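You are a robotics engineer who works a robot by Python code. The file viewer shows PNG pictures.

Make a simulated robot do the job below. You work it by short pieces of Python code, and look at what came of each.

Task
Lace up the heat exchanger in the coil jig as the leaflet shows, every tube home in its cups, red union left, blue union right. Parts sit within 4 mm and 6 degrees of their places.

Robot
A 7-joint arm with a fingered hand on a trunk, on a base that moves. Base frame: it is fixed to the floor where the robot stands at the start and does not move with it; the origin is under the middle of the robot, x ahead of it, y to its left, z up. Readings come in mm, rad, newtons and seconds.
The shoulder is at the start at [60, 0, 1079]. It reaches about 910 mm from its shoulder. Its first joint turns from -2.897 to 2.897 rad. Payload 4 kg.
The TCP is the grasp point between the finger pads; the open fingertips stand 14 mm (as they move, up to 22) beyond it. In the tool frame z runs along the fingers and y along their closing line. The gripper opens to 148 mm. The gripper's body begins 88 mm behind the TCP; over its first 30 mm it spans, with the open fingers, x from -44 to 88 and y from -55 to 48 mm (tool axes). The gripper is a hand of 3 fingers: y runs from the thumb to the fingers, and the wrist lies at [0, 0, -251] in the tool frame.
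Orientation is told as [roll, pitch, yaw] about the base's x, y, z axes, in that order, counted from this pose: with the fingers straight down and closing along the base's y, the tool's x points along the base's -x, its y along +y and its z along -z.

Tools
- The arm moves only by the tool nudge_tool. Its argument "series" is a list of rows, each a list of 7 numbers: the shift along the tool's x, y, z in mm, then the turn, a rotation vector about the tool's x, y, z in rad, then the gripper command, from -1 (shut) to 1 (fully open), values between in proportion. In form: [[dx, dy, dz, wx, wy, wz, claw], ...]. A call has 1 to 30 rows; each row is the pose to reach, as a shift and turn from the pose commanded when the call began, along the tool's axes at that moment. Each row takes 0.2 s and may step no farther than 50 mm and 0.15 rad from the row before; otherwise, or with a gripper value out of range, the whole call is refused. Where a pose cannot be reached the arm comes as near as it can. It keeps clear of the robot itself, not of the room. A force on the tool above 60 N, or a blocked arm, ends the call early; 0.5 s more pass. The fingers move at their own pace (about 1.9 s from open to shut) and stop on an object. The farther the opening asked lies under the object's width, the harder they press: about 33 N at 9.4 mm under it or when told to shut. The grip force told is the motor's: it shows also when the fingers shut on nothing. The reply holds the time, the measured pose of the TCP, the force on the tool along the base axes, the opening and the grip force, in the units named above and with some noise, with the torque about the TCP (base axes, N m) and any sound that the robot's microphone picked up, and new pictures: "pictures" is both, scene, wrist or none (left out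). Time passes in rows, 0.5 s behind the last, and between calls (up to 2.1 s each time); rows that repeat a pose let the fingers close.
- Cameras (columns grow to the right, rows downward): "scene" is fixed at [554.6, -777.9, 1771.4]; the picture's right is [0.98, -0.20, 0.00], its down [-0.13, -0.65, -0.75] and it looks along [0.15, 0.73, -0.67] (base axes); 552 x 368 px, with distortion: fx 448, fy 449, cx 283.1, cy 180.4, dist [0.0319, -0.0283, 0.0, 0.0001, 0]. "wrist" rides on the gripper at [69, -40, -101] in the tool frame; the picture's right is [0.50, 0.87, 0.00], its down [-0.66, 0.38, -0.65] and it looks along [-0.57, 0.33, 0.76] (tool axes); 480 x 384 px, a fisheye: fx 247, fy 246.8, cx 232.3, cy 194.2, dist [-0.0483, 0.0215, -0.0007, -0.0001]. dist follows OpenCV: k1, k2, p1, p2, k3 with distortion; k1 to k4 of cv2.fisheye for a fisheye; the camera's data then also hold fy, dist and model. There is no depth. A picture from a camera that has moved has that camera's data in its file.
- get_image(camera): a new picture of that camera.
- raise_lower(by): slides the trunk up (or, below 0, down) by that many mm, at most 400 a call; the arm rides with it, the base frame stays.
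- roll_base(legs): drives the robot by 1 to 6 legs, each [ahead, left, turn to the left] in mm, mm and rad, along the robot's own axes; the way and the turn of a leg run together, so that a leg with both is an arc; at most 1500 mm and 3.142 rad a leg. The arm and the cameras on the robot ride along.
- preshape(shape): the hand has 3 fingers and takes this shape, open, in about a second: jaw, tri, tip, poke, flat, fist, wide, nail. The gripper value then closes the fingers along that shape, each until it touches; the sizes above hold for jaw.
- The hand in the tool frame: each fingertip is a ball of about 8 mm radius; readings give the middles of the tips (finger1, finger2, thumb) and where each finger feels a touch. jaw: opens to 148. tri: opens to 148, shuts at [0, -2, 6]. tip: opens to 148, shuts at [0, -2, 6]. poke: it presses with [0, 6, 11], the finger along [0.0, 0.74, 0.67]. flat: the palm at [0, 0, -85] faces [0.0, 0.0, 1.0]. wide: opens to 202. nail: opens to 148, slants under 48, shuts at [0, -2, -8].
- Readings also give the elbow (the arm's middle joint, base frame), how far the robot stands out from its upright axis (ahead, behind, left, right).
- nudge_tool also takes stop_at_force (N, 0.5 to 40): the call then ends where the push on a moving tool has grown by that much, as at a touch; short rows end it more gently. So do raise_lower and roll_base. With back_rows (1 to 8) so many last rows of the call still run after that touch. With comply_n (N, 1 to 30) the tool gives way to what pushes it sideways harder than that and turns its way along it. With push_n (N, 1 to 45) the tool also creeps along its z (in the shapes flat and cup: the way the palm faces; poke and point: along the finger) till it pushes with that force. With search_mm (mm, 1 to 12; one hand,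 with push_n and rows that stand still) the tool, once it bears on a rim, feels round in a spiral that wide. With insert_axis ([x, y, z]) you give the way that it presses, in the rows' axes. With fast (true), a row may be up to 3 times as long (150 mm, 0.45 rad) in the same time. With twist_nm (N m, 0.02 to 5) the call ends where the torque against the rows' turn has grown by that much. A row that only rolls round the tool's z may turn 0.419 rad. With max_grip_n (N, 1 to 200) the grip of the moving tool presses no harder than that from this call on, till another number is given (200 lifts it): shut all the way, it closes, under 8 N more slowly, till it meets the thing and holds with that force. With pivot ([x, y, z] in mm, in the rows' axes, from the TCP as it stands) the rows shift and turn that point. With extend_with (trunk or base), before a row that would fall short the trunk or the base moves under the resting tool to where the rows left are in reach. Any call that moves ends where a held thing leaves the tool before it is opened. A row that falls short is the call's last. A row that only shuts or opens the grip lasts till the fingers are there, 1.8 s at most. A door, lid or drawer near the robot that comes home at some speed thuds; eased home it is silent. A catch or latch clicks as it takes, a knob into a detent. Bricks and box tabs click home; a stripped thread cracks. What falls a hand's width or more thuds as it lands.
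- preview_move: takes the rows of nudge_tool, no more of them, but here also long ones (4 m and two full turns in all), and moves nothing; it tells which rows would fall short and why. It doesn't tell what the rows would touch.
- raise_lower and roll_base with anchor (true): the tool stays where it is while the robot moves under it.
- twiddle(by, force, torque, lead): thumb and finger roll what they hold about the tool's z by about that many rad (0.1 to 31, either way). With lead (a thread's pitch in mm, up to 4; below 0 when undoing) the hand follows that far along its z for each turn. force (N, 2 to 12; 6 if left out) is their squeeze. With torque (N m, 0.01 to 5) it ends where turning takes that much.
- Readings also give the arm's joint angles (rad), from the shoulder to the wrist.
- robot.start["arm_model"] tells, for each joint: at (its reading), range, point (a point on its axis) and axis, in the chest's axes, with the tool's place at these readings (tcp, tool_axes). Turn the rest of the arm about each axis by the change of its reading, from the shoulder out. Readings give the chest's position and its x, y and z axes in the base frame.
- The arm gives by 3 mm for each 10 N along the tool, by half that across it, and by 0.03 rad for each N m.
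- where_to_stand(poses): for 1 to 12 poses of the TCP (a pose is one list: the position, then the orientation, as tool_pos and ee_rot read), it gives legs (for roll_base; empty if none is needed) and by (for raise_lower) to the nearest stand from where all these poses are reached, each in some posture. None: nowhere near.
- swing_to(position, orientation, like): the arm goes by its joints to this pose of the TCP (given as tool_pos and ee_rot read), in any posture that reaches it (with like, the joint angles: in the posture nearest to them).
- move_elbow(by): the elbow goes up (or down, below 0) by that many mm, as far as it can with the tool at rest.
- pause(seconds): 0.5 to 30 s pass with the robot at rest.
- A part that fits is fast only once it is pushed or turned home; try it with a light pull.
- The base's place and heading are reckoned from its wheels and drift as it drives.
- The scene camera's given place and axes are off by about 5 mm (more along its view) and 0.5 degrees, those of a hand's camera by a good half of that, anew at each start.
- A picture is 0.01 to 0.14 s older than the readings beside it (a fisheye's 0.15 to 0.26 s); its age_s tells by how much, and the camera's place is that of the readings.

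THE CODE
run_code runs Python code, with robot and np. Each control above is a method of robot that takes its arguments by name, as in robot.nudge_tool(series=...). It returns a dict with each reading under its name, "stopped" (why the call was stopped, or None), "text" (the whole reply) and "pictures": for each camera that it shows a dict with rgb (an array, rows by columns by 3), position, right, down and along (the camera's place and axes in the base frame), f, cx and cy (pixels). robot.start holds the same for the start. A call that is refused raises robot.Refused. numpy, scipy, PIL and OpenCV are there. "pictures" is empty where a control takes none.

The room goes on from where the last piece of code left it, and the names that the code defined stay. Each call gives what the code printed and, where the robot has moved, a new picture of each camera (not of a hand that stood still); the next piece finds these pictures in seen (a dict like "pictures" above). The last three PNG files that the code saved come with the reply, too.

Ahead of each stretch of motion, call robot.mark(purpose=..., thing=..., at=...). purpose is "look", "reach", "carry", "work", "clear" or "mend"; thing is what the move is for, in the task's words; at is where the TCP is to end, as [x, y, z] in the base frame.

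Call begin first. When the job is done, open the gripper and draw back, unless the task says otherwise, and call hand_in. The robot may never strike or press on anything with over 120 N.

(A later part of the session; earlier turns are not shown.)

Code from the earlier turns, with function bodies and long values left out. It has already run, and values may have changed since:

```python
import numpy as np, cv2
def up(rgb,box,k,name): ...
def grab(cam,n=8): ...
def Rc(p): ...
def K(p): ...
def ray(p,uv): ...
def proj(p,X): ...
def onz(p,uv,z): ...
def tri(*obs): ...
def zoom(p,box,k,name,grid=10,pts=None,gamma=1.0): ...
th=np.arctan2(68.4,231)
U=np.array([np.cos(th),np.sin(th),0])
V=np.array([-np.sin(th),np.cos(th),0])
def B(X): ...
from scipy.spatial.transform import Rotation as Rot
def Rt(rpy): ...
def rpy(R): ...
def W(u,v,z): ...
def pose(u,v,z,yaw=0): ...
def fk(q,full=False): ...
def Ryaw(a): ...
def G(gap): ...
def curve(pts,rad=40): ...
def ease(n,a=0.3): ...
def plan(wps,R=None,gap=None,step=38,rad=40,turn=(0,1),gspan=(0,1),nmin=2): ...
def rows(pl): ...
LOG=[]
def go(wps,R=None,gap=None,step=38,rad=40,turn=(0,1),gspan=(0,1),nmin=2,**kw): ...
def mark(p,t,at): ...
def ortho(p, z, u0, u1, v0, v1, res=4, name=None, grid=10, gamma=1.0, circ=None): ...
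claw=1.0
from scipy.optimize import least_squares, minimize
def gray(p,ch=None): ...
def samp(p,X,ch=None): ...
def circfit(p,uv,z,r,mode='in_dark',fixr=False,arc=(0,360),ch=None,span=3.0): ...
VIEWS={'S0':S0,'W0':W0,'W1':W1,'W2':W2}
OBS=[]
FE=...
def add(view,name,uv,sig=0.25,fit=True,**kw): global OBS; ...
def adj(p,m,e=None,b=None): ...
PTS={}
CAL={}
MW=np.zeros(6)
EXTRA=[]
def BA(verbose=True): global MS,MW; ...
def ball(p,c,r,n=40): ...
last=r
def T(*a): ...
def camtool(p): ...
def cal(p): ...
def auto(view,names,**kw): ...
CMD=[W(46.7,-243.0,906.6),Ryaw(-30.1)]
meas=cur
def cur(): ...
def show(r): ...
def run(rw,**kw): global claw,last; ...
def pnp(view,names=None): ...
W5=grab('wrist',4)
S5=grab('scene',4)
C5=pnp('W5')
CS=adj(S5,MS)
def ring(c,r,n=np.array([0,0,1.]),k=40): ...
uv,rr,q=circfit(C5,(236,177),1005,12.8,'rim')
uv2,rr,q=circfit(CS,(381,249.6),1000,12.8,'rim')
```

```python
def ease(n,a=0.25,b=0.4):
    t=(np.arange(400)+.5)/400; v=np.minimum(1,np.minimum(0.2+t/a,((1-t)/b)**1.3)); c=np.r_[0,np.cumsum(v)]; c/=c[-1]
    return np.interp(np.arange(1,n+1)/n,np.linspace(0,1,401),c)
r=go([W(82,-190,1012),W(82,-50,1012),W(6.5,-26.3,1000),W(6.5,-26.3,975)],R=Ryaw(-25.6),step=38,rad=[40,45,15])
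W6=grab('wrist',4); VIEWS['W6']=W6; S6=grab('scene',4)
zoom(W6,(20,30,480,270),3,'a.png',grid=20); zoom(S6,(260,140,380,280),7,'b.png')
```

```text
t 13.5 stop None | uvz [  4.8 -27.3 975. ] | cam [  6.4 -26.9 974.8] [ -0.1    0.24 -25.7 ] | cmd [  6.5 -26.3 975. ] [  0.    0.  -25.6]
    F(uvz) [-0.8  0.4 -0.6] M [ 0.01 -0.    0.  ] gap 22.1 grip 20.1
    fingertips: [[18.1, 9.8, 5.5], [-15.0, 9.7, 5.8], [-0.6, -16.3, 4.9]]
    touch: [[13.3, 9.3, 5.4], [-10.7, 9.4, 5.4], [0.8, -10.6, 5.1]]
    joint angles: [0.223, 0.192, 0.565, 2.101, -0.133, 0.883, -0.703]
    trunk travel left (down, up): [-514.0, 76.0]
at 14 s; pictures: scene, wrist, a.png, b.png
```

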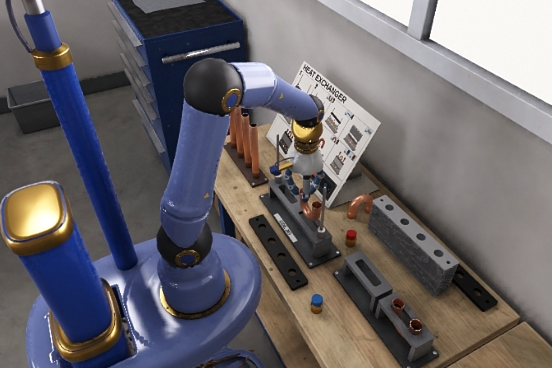

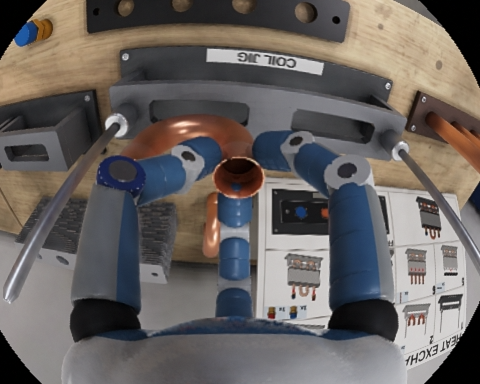

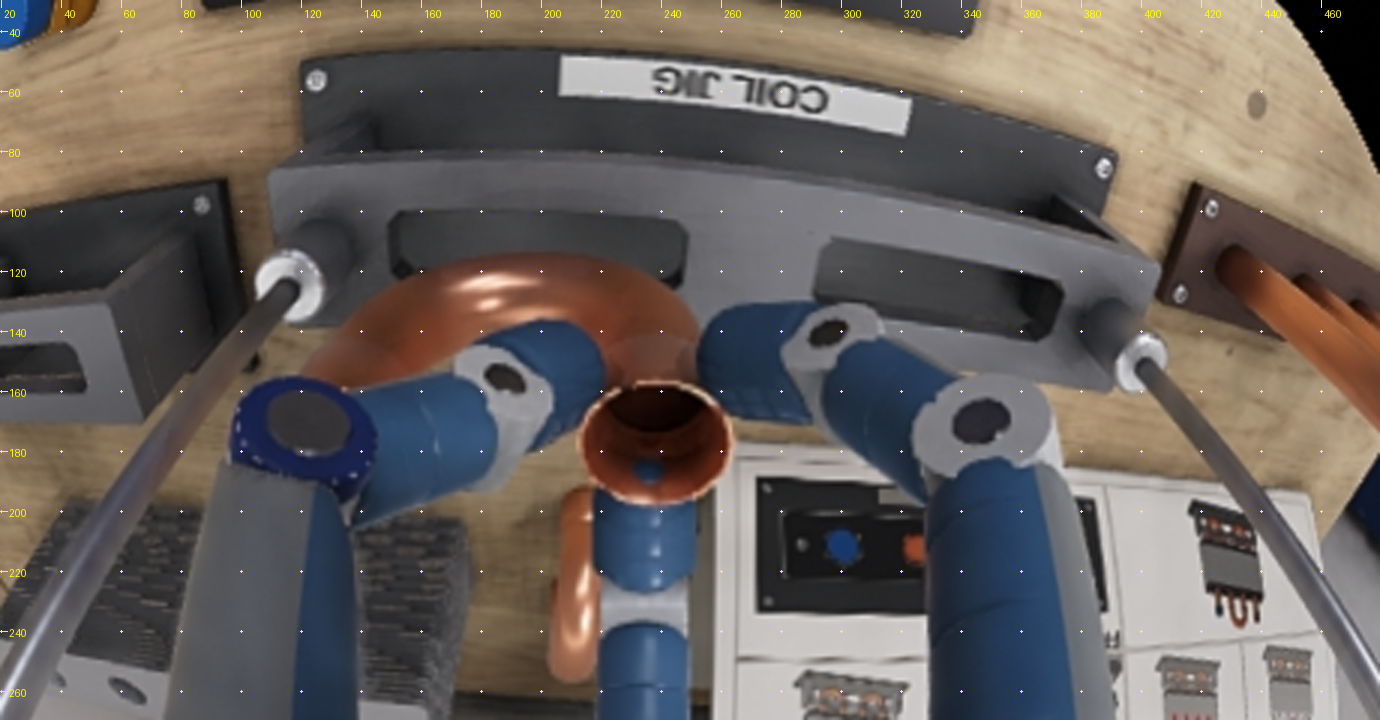

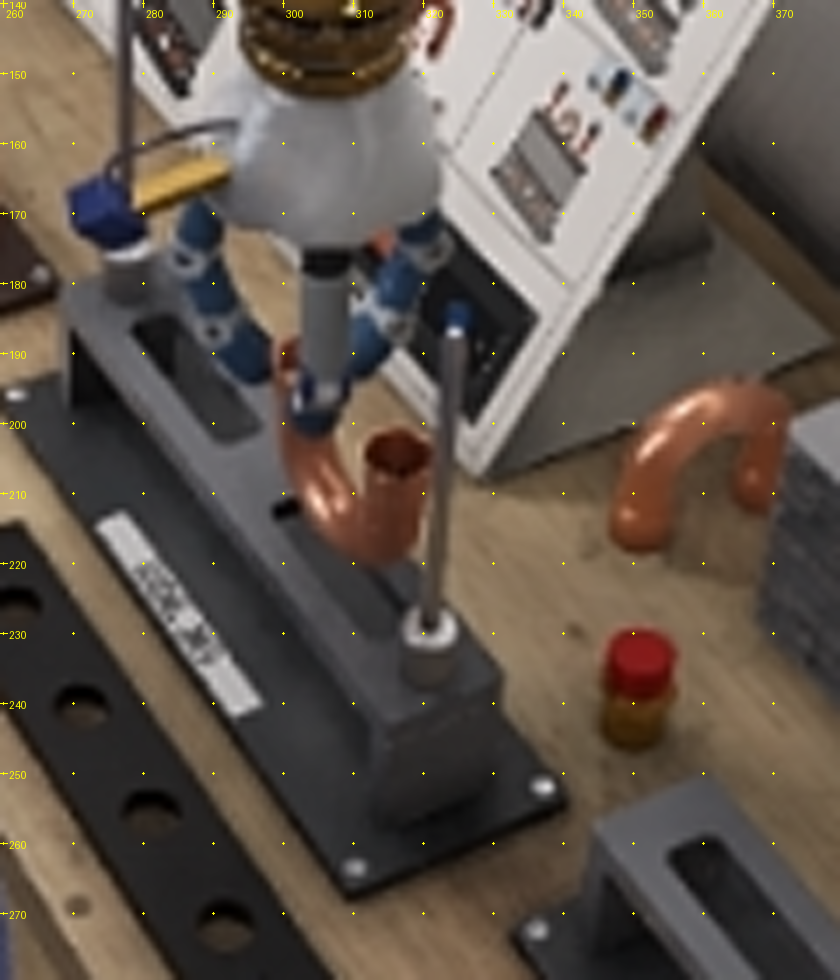

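```python
import inspect
LOOSE={'W5'}
def BA(verbose=True):
    global MW,MS
    names=sorted({o[1] for o in OBS if sum(1 for o2 in OBS if o2[1]==o[1])>=2}); ob=[o for o in OBS if o[1] in names]
    vs=[v for v in VIEWS if v[0]=='W' and any(o[0]==v for o in ob)]
    X0=np.array([PTS[n] if n in PTS else tri(*[(VIEWS[o[0]],o[2]) for o in ob if o[1]==n])[0] for n in names])
    ix={n:i for i,n in enumerate(names)}; byv={v:[o for o in ob if o[0]==v] for v in VIEWS}
    def cams(x):
        C={v:adj(VIEWS[v],x[6:12]) for v in VIEWS if v[0]=='S'}
        for i,v in enumerate(vs): C[v]=adj(VIEWS[v],x[:6],x[15+6*i:21+6*i],x[12:15] if v=='W0' else None)
        return C
    n0=15+6*len(vs); sg=np.r_[[2.5]*3,[.005]*3,5,5,8,[.009]*3,5,5,.006,np.concatenate([np.array([.7,.7,.7,.002,.002,.002])*(4 if v in LOOSE else 1) for v in vs])]
    def f(x):
        C=cams(x); X=x[n0:].reshape(-1,3); r=[x[:n0]/sg]
        for v,os in byv.items():
            if os: r.append(((proj(C[v],X[[ix[o[1]] for o in os]])-np.array([o[2] for o in os]))/np.array([o[3] for o in os])[:,None]).ravel())
        D={n:X[i] for n,i in ix.items()}
        for e in EXTRA: r.append(np.atleast_1d(e(D,x[:6])))
        return np.concatenate(r)
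    x0=np.r_[MW,MS,np.zeros(n0-12),X0.ravel()]
    res=least_squares(f,x0,loss='soft_l1',f_scale=1.5,x_scale=np.r_[sg,np.ones(X0.size)],max_nfev=15)
    x=res.x; MW=x[:6]; MS=x[6:12]; CAL.update(cams(x)); X=x[n0:].reshape(-1,3); sd=np.sqrt(np.diag(np.linalg.pinv(res.jac.T@res.jac)))
    for n,i in ix.items(): PTS[n]=X[i]
    print('wrist',x[:3].round(2),np.degrees(x[3:6]).round(2),'sd',sd[:3].round(2),np.degrees(sd[3:6]).round(2),'scene',x[6:9].round(1),np.degrees(x[9:12]).round(2))
    print('view shifts',{v:np.round([x[15+6*i:18+6*i]@U,x[15+6*i:18+6*i]@V,x[17+6*i]],1).tolist() for i,v in enumerate(vs[-8:],max(0,len(vs)-8))})
    for n,i in ix.items():
        if verbose is True or (verbose and n in verbose): print(n,B(X[i]),sd[n0+3*i:n0+3*i+3].round(1),' '.join('%s:%.1f'%(o[0],np.linalg.norm(proj(CAL[o[0]],X[i])-o[2])) for o in ob if o[1]==n))
auto('W6',['jFL','jFR','hFL','colR','tFR','tBR']); add('W6','colL',(400,150.5))
FE['rodR']=(1062,3,'in_bright')
zoom(W6,(0,250,60,320),8,'c.png')
add('S0','colL',(277.6,175),0.5)
BA(['colL','colR','jFL','jFR','c3','c4','rodL','rodR'])
C6=CAL['W6']; CS=adj(S6,MS)
uv,rr,q=circfit(C6,(238,177),975,12.8,'rim'); print(uv,rr,q,B(onz(C6,uv,975)))
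uv2,rr,q=circfit(CS,(316.5,204.3),975,12.8,'rim'); print(uv2,rr,q,B(onz(CS,uv2,975)))
ortho(C6,893,-30,50,-150,150,4,'a.png')
ortho(C6,944,-30,50,-120,20,7,'b.png')
```

```text
W6 jFL [387.62  85.7 ] d [-0.4 -0.5] r 4.0 q 8.6
W6 jFR [124.99  56.39] d [-0.  -0.5] r 3.9 q 8.6
W6 hFL [86.78 97.91] d [-0.5 -0.8] r 3.8 q 5.9
W6 colR [115.84 124.81] d [-0.2 -1.7] r 10.0 q 5.9
W6 tFR [423.55  99.11] d [-0.5  0. ] r 4.0 q 7.8
W6 tBR [413.06 127.79] d [-0.7 -0.3] r 4.2 q 7.0
W6 colL [399.98 150.75] d [-0.   0.2] r 10.0 q 4.8
S0 colL [277.64 174.65] d [ 0.  -0.3] r 10.1 q 4.8
wrist [-0.08  2.93  1.  ] [-0.16 -0.04 -0.14] sd [0.39 1.99 1.8 ] [0.14 0.16 0.18] scene [ 2.7 -1.9 -8.2] [ 0.32  0.05 -0.31]
view shifts {'W0': [-0.0, 0.0, -0.2], 'W1': [-0.0, 0.2, 0.1], 'W2': [-0.5, -0.5, -0.9], 'W3': [0.3, -0.6, 0.4], 'W4': [0.1, 0.8, 0.1], 'W5': [-0.1, -0.5, -3.4], 'W6': [0.2, 0.2, 0.5]}
c3 [  47.1 -380.6  909.3] [2.  0.9 1.7] S0:0.1 W1:0.1 W2:0.1 W3:0.1 W4:0.0 W5:0.0
c4 [  47.  -440.8  909.4] [2.1 1.  1.8] S0:0.0 W1:0.1 W2:0.1 W5:0.1
colL [ 10.3 134.1 905.9] [ 3.  11.5 10.9] W1:0.5 W6:0.2 S0:0.6
colR [   6.7 -117.   915.4] [2.1 0.9 1.7] S0:0.1 W1:0.2 W2:0.2 W3:0.0 W4:0.0 W5:0.1 W6:0.3
jFL [-35.1 150.6 827.8] [2.5 2.2 3. ] S0:0.4 W1:0.4 W0:0.4 W6:0.1
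jFR [ -34.8 -142.3  827.6] [2.1 1.  1.7] S0:0.1 W1:0.1 W0:0.1 W2:0.1 W3:0.1 W4:0.0 W5:0.1 W6:0.2
rodL [   6.8  126.3 1060.6] [3.2 4.  3.5] S0:0.0 W0:0.1
rodR [   6.6 -117.  1062.4] [2.3 2.3 3. ] S0:0.4 W0:0.4 W1:0.2
[238.21014683 178.40115749] 13.273048646597749 5.0567770532860425 [  7.5 -23.6 975. ]
[316.24448011 204.2783049 ] 14.036925150173868 4.158953350462671 [  9.6 -83.7 975. ]
at 14 s; pictures: c.png, a.png, b.png
```

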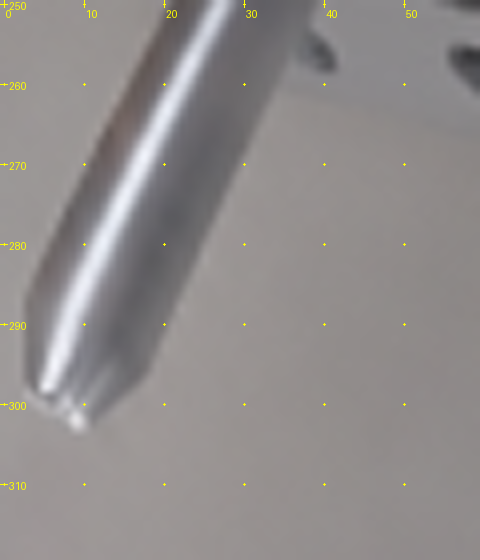

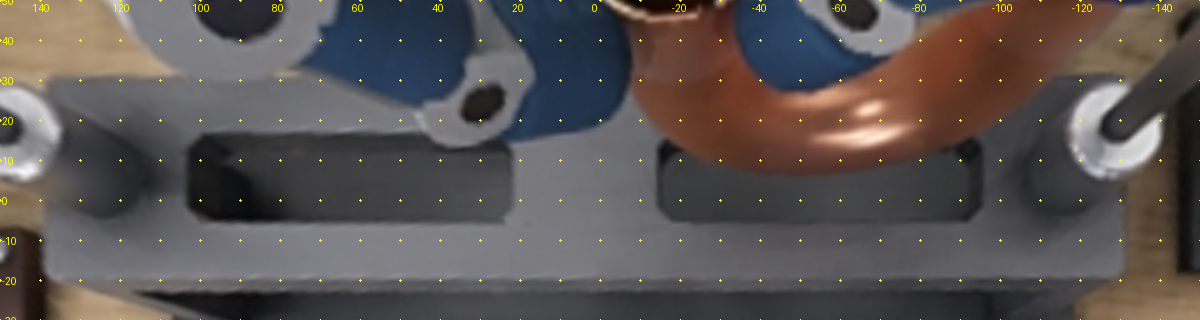

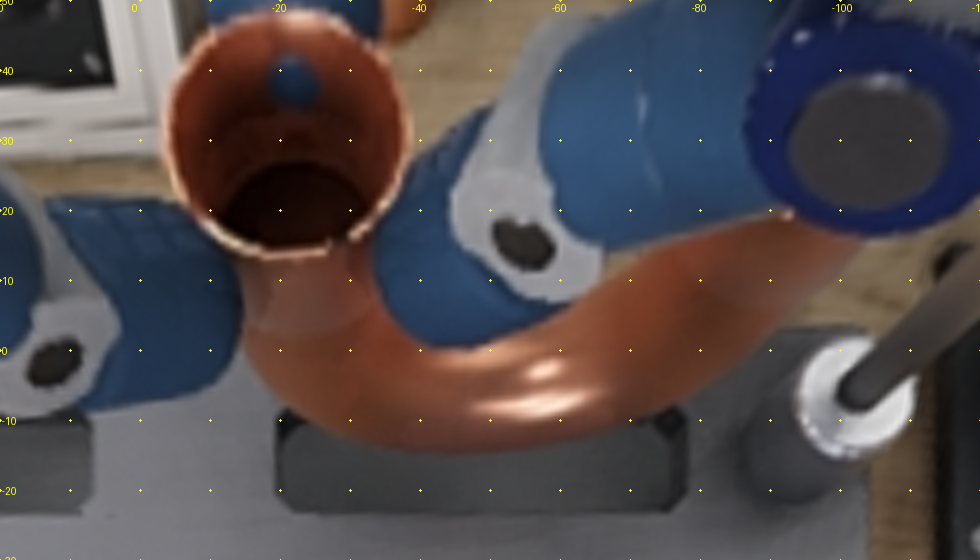

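```python
r=go([W(5.3,-27.5,962),W(5.3,-27.5,907)],R=Ryaw(-27.5),step=12,rad=8,turn=(0,.3),stop_at_force=5)
W7=grab('wrist',4); S7=grab('scene',4)
zoom(W7,(20,30,480,270),3,'a.png',grid=20); zoom(S7,(260,140,380,280),7,'b.png')
```

```text
t 17.1 stop stopped in row 9: the force on the tool changed by as much as was asked; the commanded pose now lies on the row's line, as far along as the tool got | uvz [  4.7 -29.  909.3] | cam [  6.6 -29.  908.4] [  0.07   0.15 -27.34] | cmd [  6.6 -29.  908.4] [  0.07   0.15 -27.34]
    F(uvz) [0.8 0.6 1.3] M [ 0.04 -0.01 -0.04] gap 21.8 grip 20.2
    fingertips: [[16.9, 11.2, 6.7], [-16.5, 9.8, 4.8], [0.1, -14.8, 4.3]]
    touch: [[12.6, 9.6, 5.6], [-11.0, 9.5, 5.2], [0.9, -9.7, 5.1]]
    joint angles: [0.195, 0.337, 0.545, 2.176, -0.267, 0.693, -0.56]
    trunk travel left (down, up): [-514.0, 76.0]
    stopped in row 9: the force on the tool changed by as much as was asked; the commanded pose now lies on the row's line, as far along as the tool got
at 17 s; pictures: scene, wrist, a.png, b.png
```

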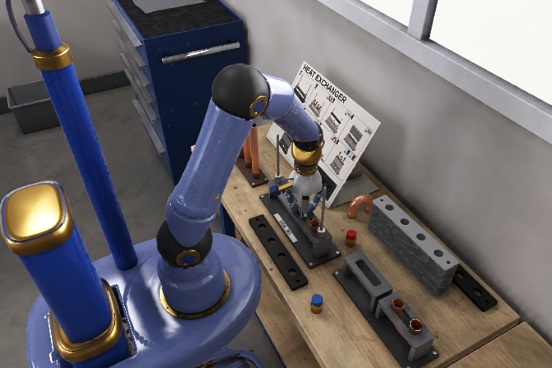

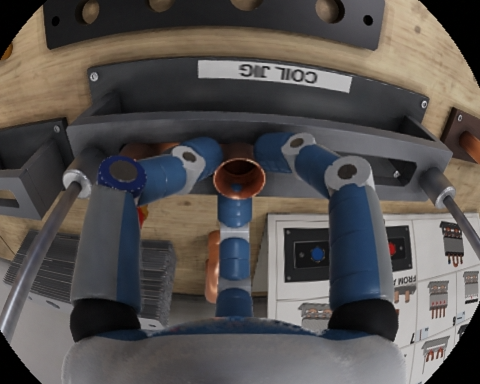

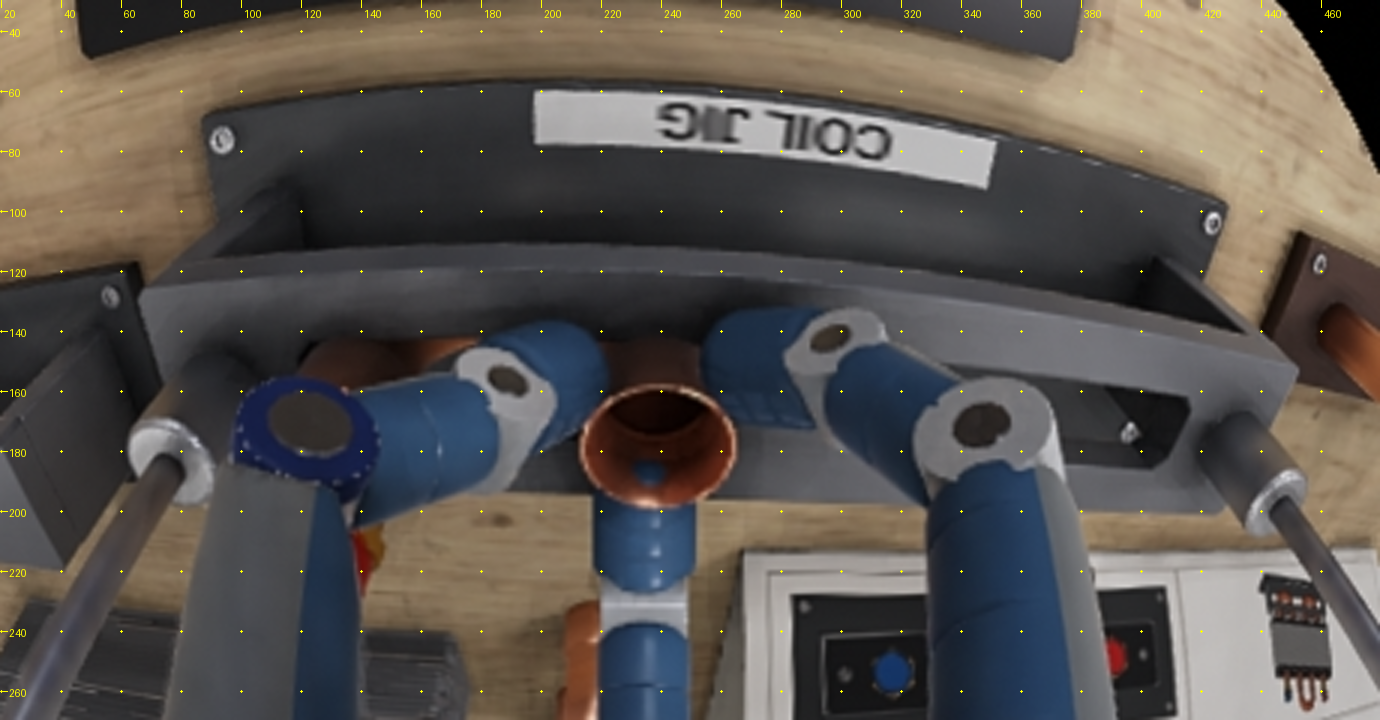

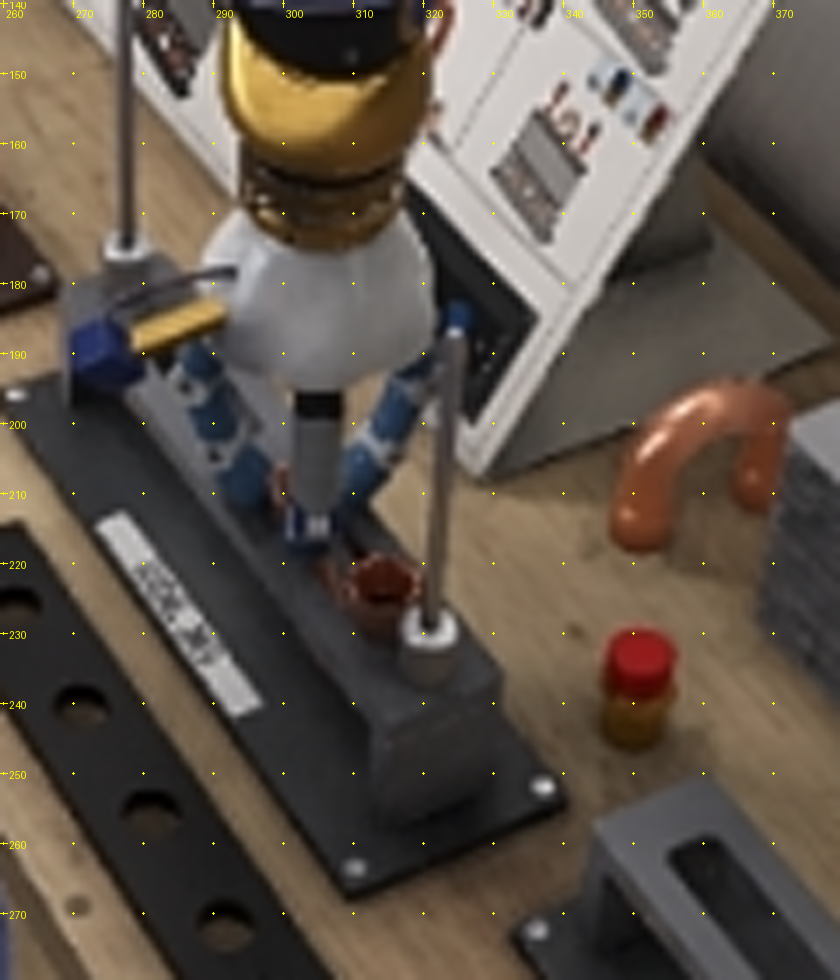

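```python
VIEWS['W7']=W7
CMD[:]=[W(5.3,-27.5,908.5),Ryaw(-27.5)]
def run(rw,**kw):
    global last,claw
    r=robot.nudge_tool(series=rw,**kw); last=r; LOG.append(r); p,R=cur()
    claw=rw[-1][6]
    if any(k in kw for k in ('push_n','comply_n')):
        CMD[:]=meas()
    elif r['stopped']:
        m=meas()[0]; A=np.r_[np.zeros((1,7)),np.array(rw)]; A[0,6]=rw[0][6]
        t=np.linspace(0,len(rw),len(rw)*50+1); D=np.stack([np.interp(t,np.arange(len(A)),A[:,k]) for k in range(7)],1)
        i=np.argmin(np.linalg.norm(p+D[:,:3]@R.T-m,axis=1)); CMD[:]=[p+R@D[i,:3],R@Rot.from_rotvec(D[i,3:6]).as_matrix()]
    else:
        CMD[:]=[p+R@np.array(rw[-1][:3]),R@Rot.from_rotvec(rw[-1][3:6]).as_matrix()]
    show(r); return r
def grip(gap,n=1,**kw): return run([[0,0,0,0,0,0,-1. if gap is None else G(gap)]]*n,**kw)
mark('clear','first bend with cups',W(5.3,-27.5,1000))
grip(42)
mark('reach','second bend with cups',W(47,-440.8,910))
r=go([W(5.3,-27.5,1005),W(84,-50,1015),W(84,-200,1015),W(47,-440.6,990),W(47,-440.6,925)],R=Ryaw(-30),gap=44,step=45,rad=[30,40,60,40])
W8=grab('wrist',4); VIEWS['W8']=W8
zoom(W8,(100,100,360,270),4,'a.png')
```

```text
t 18.6 stop None | uvz [  5.  -27.5 909.3] | cam [  4.4 -30.3 909.1] [ -0.11   0.24 -27.43] | cmd [  5.3 -27.5 908.5] [  0.    0.  -27.5]
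    F(uvz) [-0.7 -0.3  1.4] M [-0.01  0.02 -0.01] gap 42.6 grip 0.1
    mean force: [0.17, 0.0, 0.87]
    fingertips: [[25.8, 14.8, 6.0], [-24.8, 14.8, 5.9], [-0.3, -27.9, 5.5]]
    touch: [[24.7, 13.8, 16.0], -, -]
    joint angles: [0.195, 0.333, 0.545, 2.18, -0.265, 0.693, -0.562]
    trunk travel left (down, up): [-514.0, 76.0]
t 22.9 stop None | uvz [  45.6 -441.4  926.6] | cam [  46.1 -441.1  926.6] [-2.000e-02  3.000e-01 -3.013e+01] | cmd [  47.  -440.6  925. ] [  0.   0. -30.]
    F(uvz) [ 0.6  0.5 -0.2] M [0.02 0.05 0.01] gap 43.8 grip 0.1
    fingertips: [[25.8, 14.8, 6.0], [-26.1, 14.7, 5.4], [0.3, -28.9, 5.1]]
    joint angles: [0.888, 0.6, 0.293, 1.625, -0.202, 0.951, -1.569]
    trunk travel left (down, up): [-514.0, 76.0]
at 23 s; pictures: scene, wrist, a.png
```

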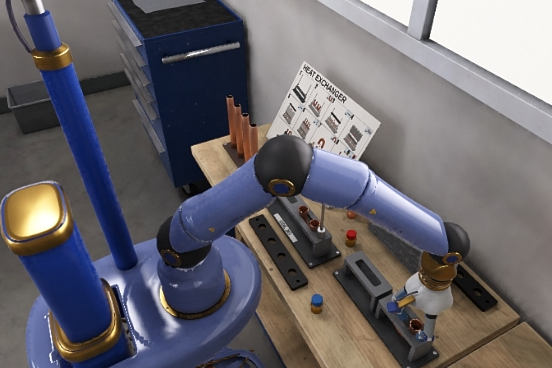

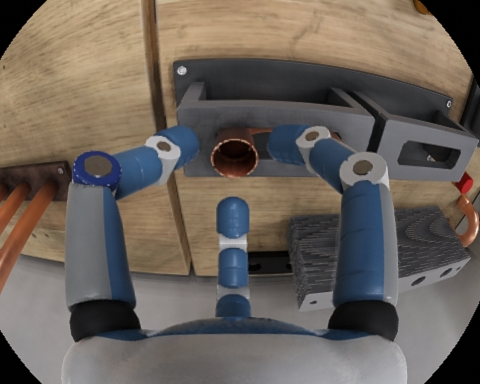

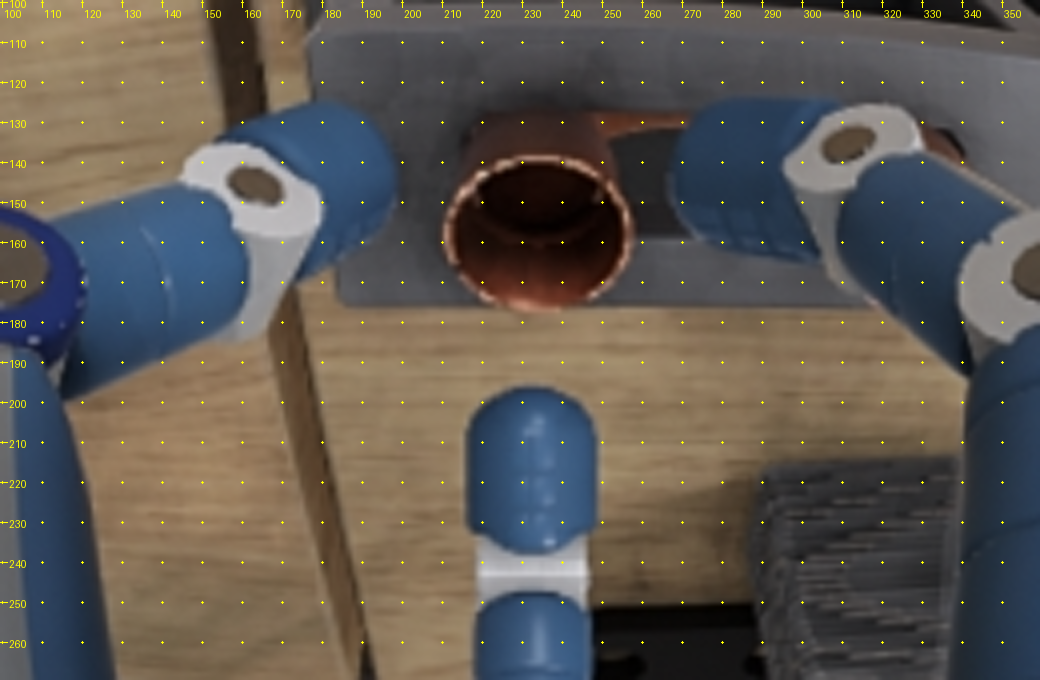

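```python
auto('W8',['c4','hFR','hFL','fR','f4','f3'])
C8=pnp('W8'); pt,Rt8=camtool(adj(C8,np.zeros(6)))
def toolof(C):
    R=Rc(C); R=Rot.from_rotvec(MW[3:]).as_matrix()@R; q=dict(C); q['position']=C['position']-R.T@MW[:3]; q['right'],q['down'],q['along']=R
    return camtool(q)
pt,_=toolof(C8); cup=onz(C8,[o for o in OBS if o[0]=='W8' and o[1]=='c4'][0][2],909.3); print(B(pt),B(cup))
d=cup-pt; d[2]=0
assert np.linalg.norm(d)<3
tg=CMD[0]+d; tg[2]=909.5
go([tg],step=10,gap=40)
grip(None,max_grip_n=20)
```

```text
W8 c4 [234.1 158.9] d [ 0.9 -1.6] r 12.8 q 5.0
W8 hFR [181.46  70.07] d [-0.5 -1.2] r 3.8 q 8.5
W8 hFL [448.61 103.64] d [ 0.7 -0.8] r 4.1 q 8.1
W8 fR [313.11 302.12] d [ 1. -1.] r 3.8 q 5.3
W8 f4 [338.27 298.9 ] d [-0.6 -0.4] r 9.3 q 1.6
W8 f3 [388.53 287.77] d [ 6.3 -3.1] r 11.2 q 0.7
W8 tool by picture [  47.2 -441.6  926.5] [  0.1    0.23 -30.22] given [  46.1 -441.1  926.6] res 21.4
[  47.2 -441.6  926.5] [  47.  -440.7  909.3]
t 23.8 stop None | uvz [  45.2 -439.9  911.5] | cam [  46.  -440.3  911.1] [ 3.000e-02  3.000e-01 -3.009e+01] | cmd [  46.8 -439.7  909.5] [  0.   0. -30.]
    F(uvz) [-0.   0.2 -0.3] M [ 0.01 -0.    0.01] gap 38.9 grip 0.1
    fingertips: [[23.1, 13.5, 5.8], [-22.8, 13.4, 5.2], [0.3, -27.7, 6.3]]
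    joint angles: [0.885, 0.62, 0.288, 1.644, -0.209, 0.909, -1.562]
    trunk travel left (down, up): [-514.0, 76.0]
t 25.3 stop None | uvz [  44.8 -440.   911.3] | cam [  45.6 -440.4  910.8] [-1.000e-02  3.300e-01 -3.011e+01] | cmd [  46.8 -439.7  909.5] [  0.   0. -30.]
    F(uvz) [-1.5  1.2  0.1] M [-0.02  0.01  0.  ] gap 23.4 grip 19.7
    mean force: [-0.35, -0.11, -0.17]
    fingertips: [[14.7, 7.8, 4.4], [-17.1, 9.8, 4.5], [-0.4, -18.2, 5.1]]
    touch: [[11.7, 7.5, 5.1], [-12.9, 7.1, 4.8], [-1.4, -12.6, 4.8]]
    joint angles: [0.883, 0.62, 0.286, 1.646, -0.211, 0.909, -1.562]
    trunk travel left (down, up): [-514.0, 76.0]
at 25 s; pictures: scene, wrist
```

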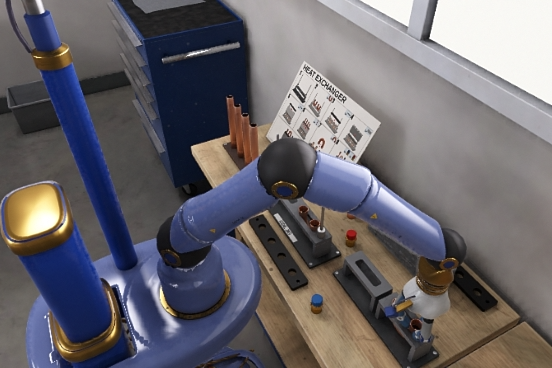

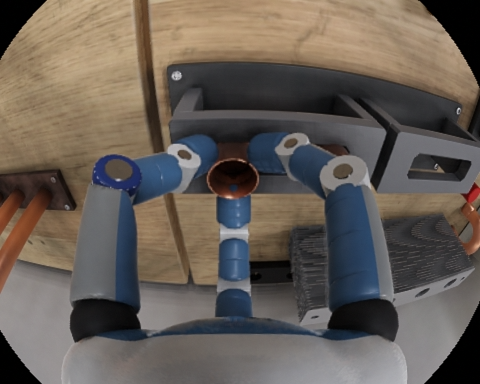

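```python
OBS=[o for o in OBS if not(o[0]=='W8' and o[1] in('f3','f4'))]
mark('carry','second bend with cups',W(6.5,34.5,910))
go([W(46.8,-439.7,985)],step=22)
if last['finger_gap']>15:
    r=go([W(50,-430,1010),W(84,-230,1012),W(84,-40,1012),W(6.5,34,1003),W(6.5,34,977)],R=Ryaw(-30),step=40,rad=[20,50,45,15])
W9=grab('wrist',4); VIEWS['W9']=W9; S9=grab('scene',4)
zoom(W9,(20,30,480,270),3,'a.png',grid=20); zoom(S9,(250,130,370,270),7,'b.png')
```

```text
t 26.7 stop None | uvz [  45.6 -440.5  987.1] | cam [  45.8 -440.5  987.2] [ -0.04   0.22 -30.12] | cmd [  46.8 -439.7  985. ] [  0.   0. -30.]
    F(uvz) [ 0.1 -0.2 -0.8] M [-0.01 -0.01 -0.03] gap 23.5 grip 19.8
    fingertips: [[15.5, 9.0, 4.9], [-17.1, 9.8, 4.5], [-0.4, -18.2, 5.1]]
    touch: [[9.7, 7.9, 4.3], [-14.1, 7.3, 4.5], [-0.9, -13.6, 5.2]]
    joint angles: [0.899, 0.515, 0.309, 1.56, -0.169, 1.094, -1.593]
    trunk travel left (down, up): [-514.0, 76.0]
t 31.2 stop None | uvz [  5.5  33.2 979.1] | cam [  7.7  32.5 977.7] [ -0.09   0.32 -30.01] | cmd [  6.5  34.  977. ] [  0.   0. -30.]
    F(uvz) [-0.2 -0.1 -1.9] M [-0.07 -0.02  0.  ] gap 23.5 grip 19.2
    fingertips: [[13.8, 8.2, 4.7], [-18.3, 10.2, 5.1], [-0.4, -18.2, 5.1]]
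    touch: [[8.8, 7.6, 4.9], [-14.2, 7.3, 5.4], [-0.9, -13.4, 4.1]]
    joint angles: [0.061, 0.25, 0.567, 2.019, -0.164, 0.918, -0.452]
    trunk travel left (down, up): [-514.0, 76.0]
at 31 s; pictures: scene, wrist, a.png, b.png
```

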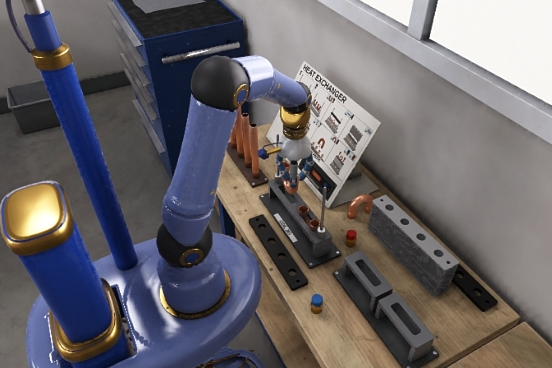

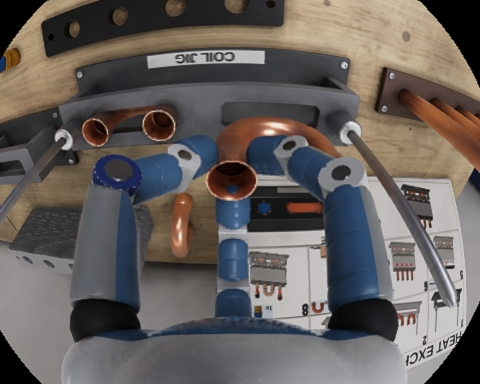

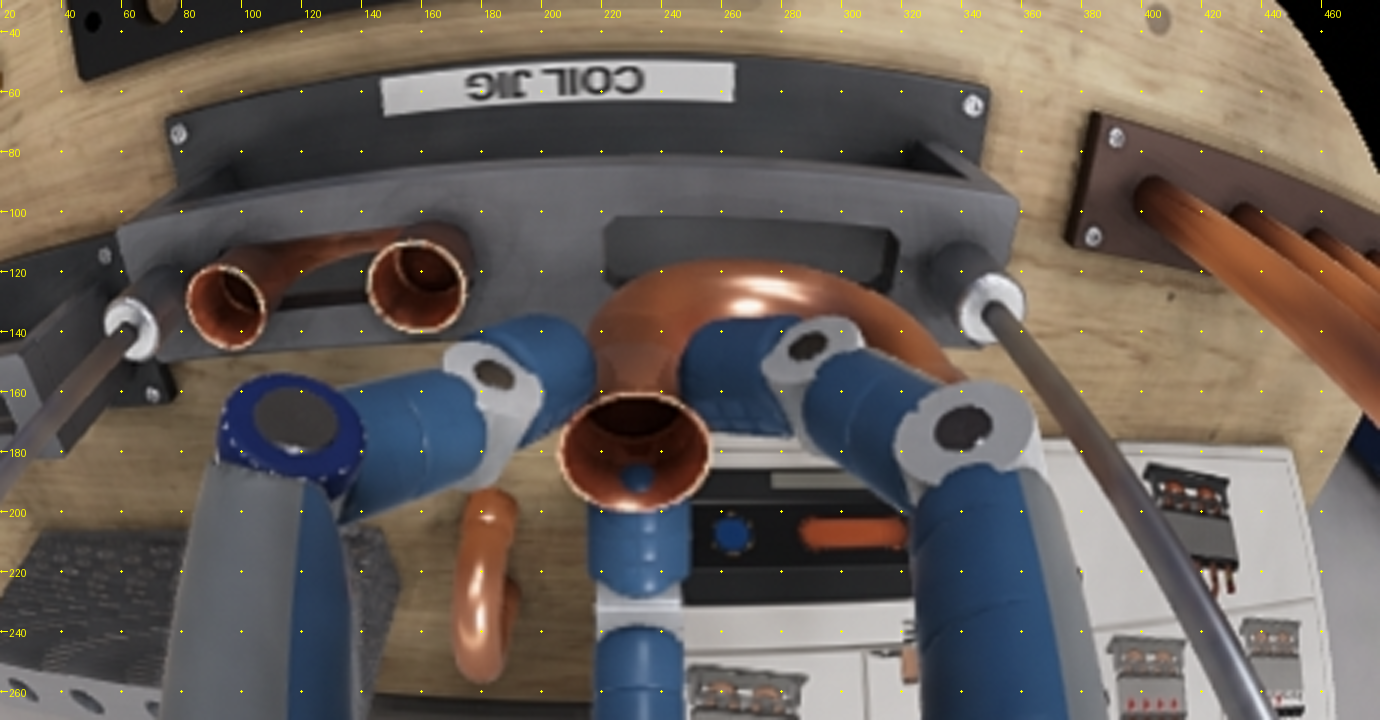

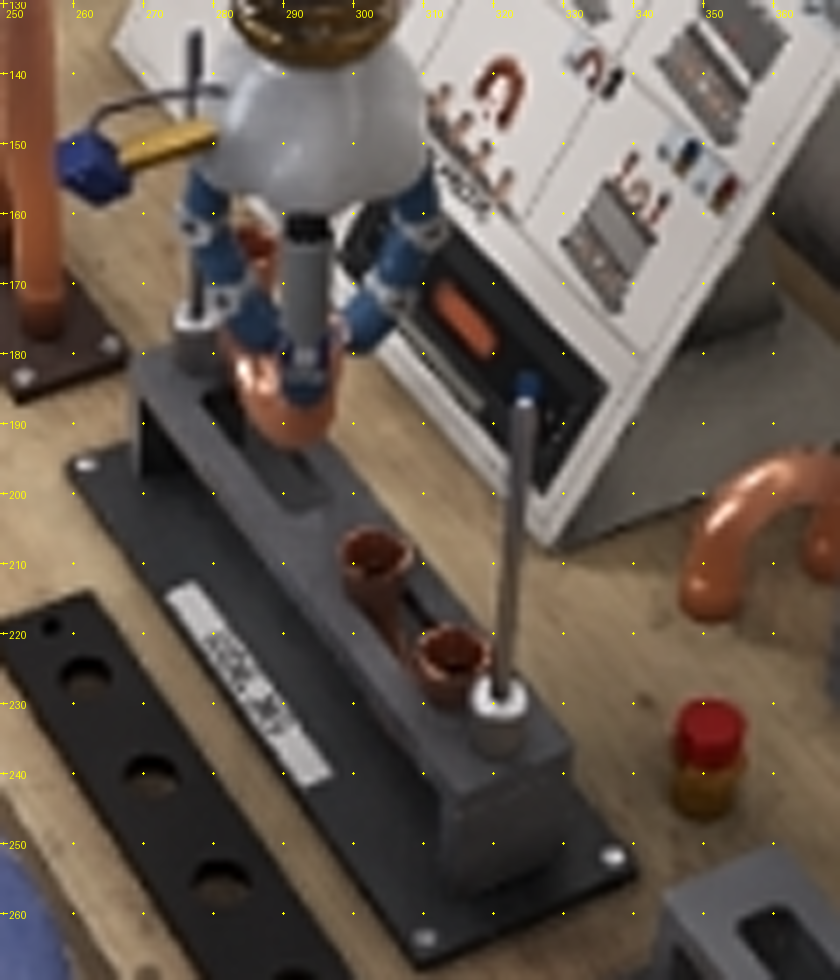

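```python
FE['colL']=(915.4,10,'in_bright'); FE['colR']=(915.4,10,'in_bright')
auto('W9',['jFL','jFR','hFL','jBR','colR','tFR','tBR']); add('W9','colL',(350,132.5))
auto('W7',['jFL','jFR','hFL','tFR','colR']); add('W7','colL',(444.7,196.5))
FE['k3']=FE['k4']=FE['k1']=FE['k2']=(909.3,12.8,'rim')
VIEWS['S9']=S9
add('W9','k3',(158.7,124.7)); add('W9','k4',(95.3,131.5)); add('S9','k3',(303,208.5)); add('S9','k4',(314,223))
BA(['colL','colR','jFL','jFR','k3','k4'])
C9=CAL['W9']; CS=CAL['S9']; print(B(toolof(C9)[0]))
uv,rr,q=circfit(C9,(231.5,180),977,12.8,'rim'); print(uv,rr,q,B(onz(C9,uv,977)))
def bendline(c,yaw,roll=0,pitch=0,L=29,sgn=1):
    t=np.linspace(0,np.pi,25); P_=np.r_[np.c_[np.zeros(3),np.zeros(3),-np.linspace(18,L,3)],np.c_[0*t,30-30*np.cos(t),-L-30*np.sin(t)],np.c_[np.zeros(3),60+np.zeros(3),-np.linspace(L,18,3)]]
    P_[:,1]*=sgn
    Rb=Rot.from_euler('xyz',np.radians([pitch,roll,yaw+np.degrees(th)])).as_matrix(); return c+P_@Rb.T,c+Rb@np.array([0,60*sgn,0])
def outline(p,line,r):
    pts=np.concatenate([ball(p,c,r,60) for c in line]); d=ray(p,pts); keep=np.ones(len(pts),bool)
    for c in line:
        w=c-p['position']; keep&=np.linalg.norm(np.cross(d,w),axis=1)>r-0.05
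    return pts[keep]
c=onz(C9,uv,977)
ln,far=bendline(c,0)
zoom(W9,(200,95,370,205),6,'a.png',pts=outline(C9,ln,10)); zoom(S9,(265,150,315,200),14,'b.png',pts=np.r_[outline(CS,ln,10),proj(CS,ring(far,12.8))])
```

```text
W9 jFL [344.05  64.81] d [0.4 1.2] r 3.9 q 9.0
W9 jFR [79.01 74.28] d [-0.8  1.7] r 3.9 q 8.0
W9 hFL [ 54.51 114.81] d [-0.8  1.5] r 3.9 q 6.1
W9 jBR [ 98.48 136.92] d [4.3 2.1] r 1.2 q 0.0
W9 colR [ 63.12 139.26] d [-0.3  2. ] r 10.6 q 6.9
W9 tFR [391.78  75.5 ] d [0.3 1.2] r 4.0 q 7.7
W9 tBR [384.03 108.49] d [0.7 1.3] r 4.1 q 8.0
W9 colL [350.1  132.76] d [0.1 0.3] r 9.9 q 5.6
W7 jFL [423.87 104.  ] d [0.4 0.9] r 3.9 q 8.5
W7 jFR [93.62 76.33] d [-1.8  1.7] r 3.9 q 8.1
W7 hFL [ 56.22 128.63] d [-1.9  1.7] r 3.9 q 5.5
W7 tFR [459.58 117.62] d [0.7 1.1] r 4.1 q 7.4
W7 colR [ 76.07 183.42] d [-2.4  1.9] r 10.3 q 4.5
W7 colL [444.85 197.31] d [0.2 0.8] r 10.3 q 3.2
W9 k3 [158.15 125.52] d [-0.6  0.8] r 12.9 q 7.7
W9 k4 [ 94.5  132.28] d [-0.8  0.8] r 12.8 q 7.0
S9 k3 [302.91 208.6 ] d [-0.1  0.1] r 13.2 q 3.6
S9 k4 [314.3  222.69] d [ 0.3 -0.3] r 12.6 q 4.3
wrist [0.13 2.01 1.61] [-0.18 -0.13 -0.09] sd [0.31 1.81 1.78] [0.13 0.12 0.12] scene [ 2.4 -0.4 -6.2] [ 0.35  0.08 -0.29]
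view shifts {'W2': [-0.5, -0.5, -0.8], 'W3': [0.3, -0.6, 0.6], 'W4': [0.1, 0.8, 0.3], 'W5': [-0.3, -0.6, -3.3], 'W6': [0.3, 0.1, 1.2], 'W7': [0.1, 0.7, -1.2], 'W8': [0.5, -0.3, 0.6], 'W9': [-0.9, 0.2, -0.8]}
colL [  7.3 126.5 912.9] [2.1 1.3 2. ] W1:0.4 W6:0.1 S0:0.3 W9:0.0 W7:0.2
colR [   6.5 -117.3  914.8] [1.9 0.8 1.6] S0:0.2 W1:0.3 W2:0.2 W3:0.0 W4:0.0 W5:0.2 W6:0.2 W9:0.1 W7:0.3
jFL [-34.7 151.2 826.1] [2.1 1.4 2.3] S0:0.3 W1:0.4 W0:0.5 W6:0.1 W9:0.1 W7:0.1
jFR [ -34.8 -142.6  827.4] [1.9 0.8 1.7] S0:0.1 W1:0.2 W0:0.1 W2:0.1 W3:0.1 W4:0.1 W5:0.1 W6:0.1 W9:0.3 W7:0.3
k3 [  7.5 -25.3 907.8] [2.2 0.8 1.9] W9:1.4 S9:0.3
k4 [  7.2 -84.7 908.3] [2.  0.8 1.7] W9:0.5 S9:0.1
[  6.7  32.6 976.8]
[231.30921699 181.4269583 ] 12.856654091117091 5.570143879010169 [  8.3  31.9 977. ]
at 31 s; pictures: a.png, b.png
```

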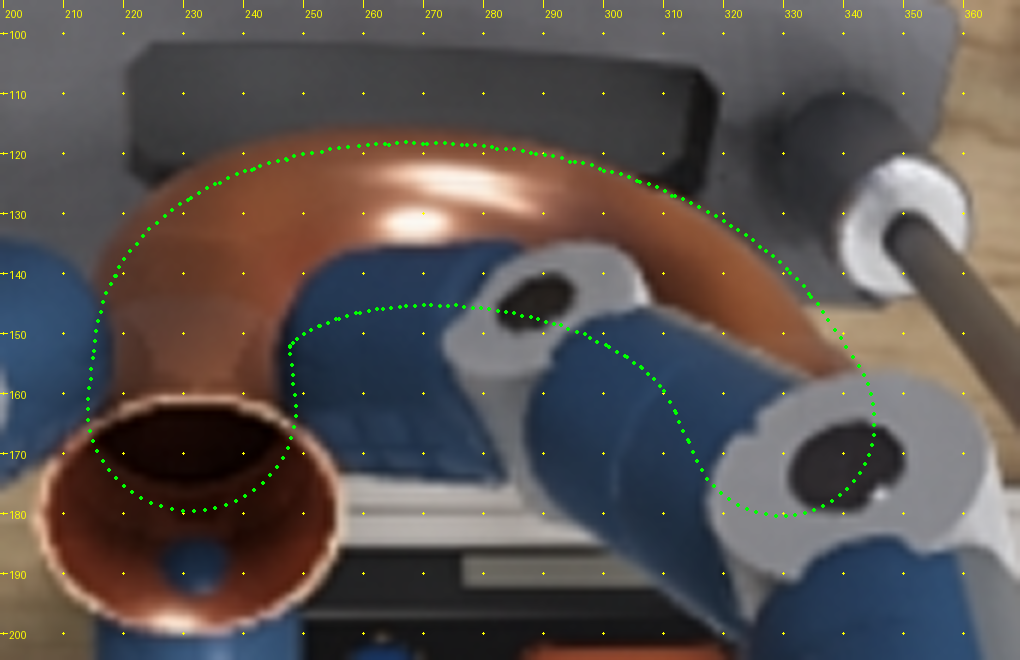

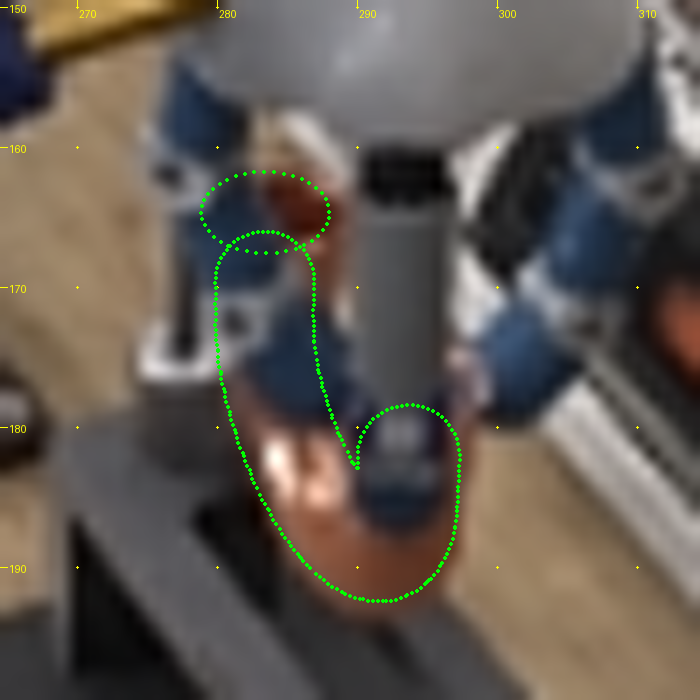

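```python
OBS=[o for o in OBS if not(o[0]=='W9' and o[1]=='jBR')]
r=go([W(6.3,36.3,964),W(6.3,36.3,907)],R=Ryaw(-27.6),step=12,rad=8,turn=(0,.3),stop_at_force=5)
W10=grab('wrist',4); S10=grab('scene',4)
zoom(W10,(20,30,480,270),3,'a.png',grid=20); zoom(S10,(250,130,370,270),7,'b.png')
```

```text
t 34.7 stop None | uvz [  4.5  34.7 909. ] | cam [  6.3  35.7 908.8] [ -0.17   0.19 -27.76] | cmd [  6.3  36.3 907. ] [  0.    0.  -27.6]
    F(uvz) [-1.4 -0.   2.5] M [ 0.05 -0.01  0.01] gap 23.5 grip 20.2
    fingertips: [[13.8, 8.2, 4.7], [-16.9, 10.4, 5.2], [-0.4, -18.2, 5.1]]
    touch: [[9.9, 8.0, 5.2], [-13.9, 7.9, 5.2], [-1.1, -13.2, 5.0]]
    joint angles: [0.026, 0.396, 0.552, 2.093, -0.305, 0.735, -0.365]
    trunk travel left (down, up): [-514.0, 76.0]
at 35 s; pictures: scene, wrist, a.png, b.png
```

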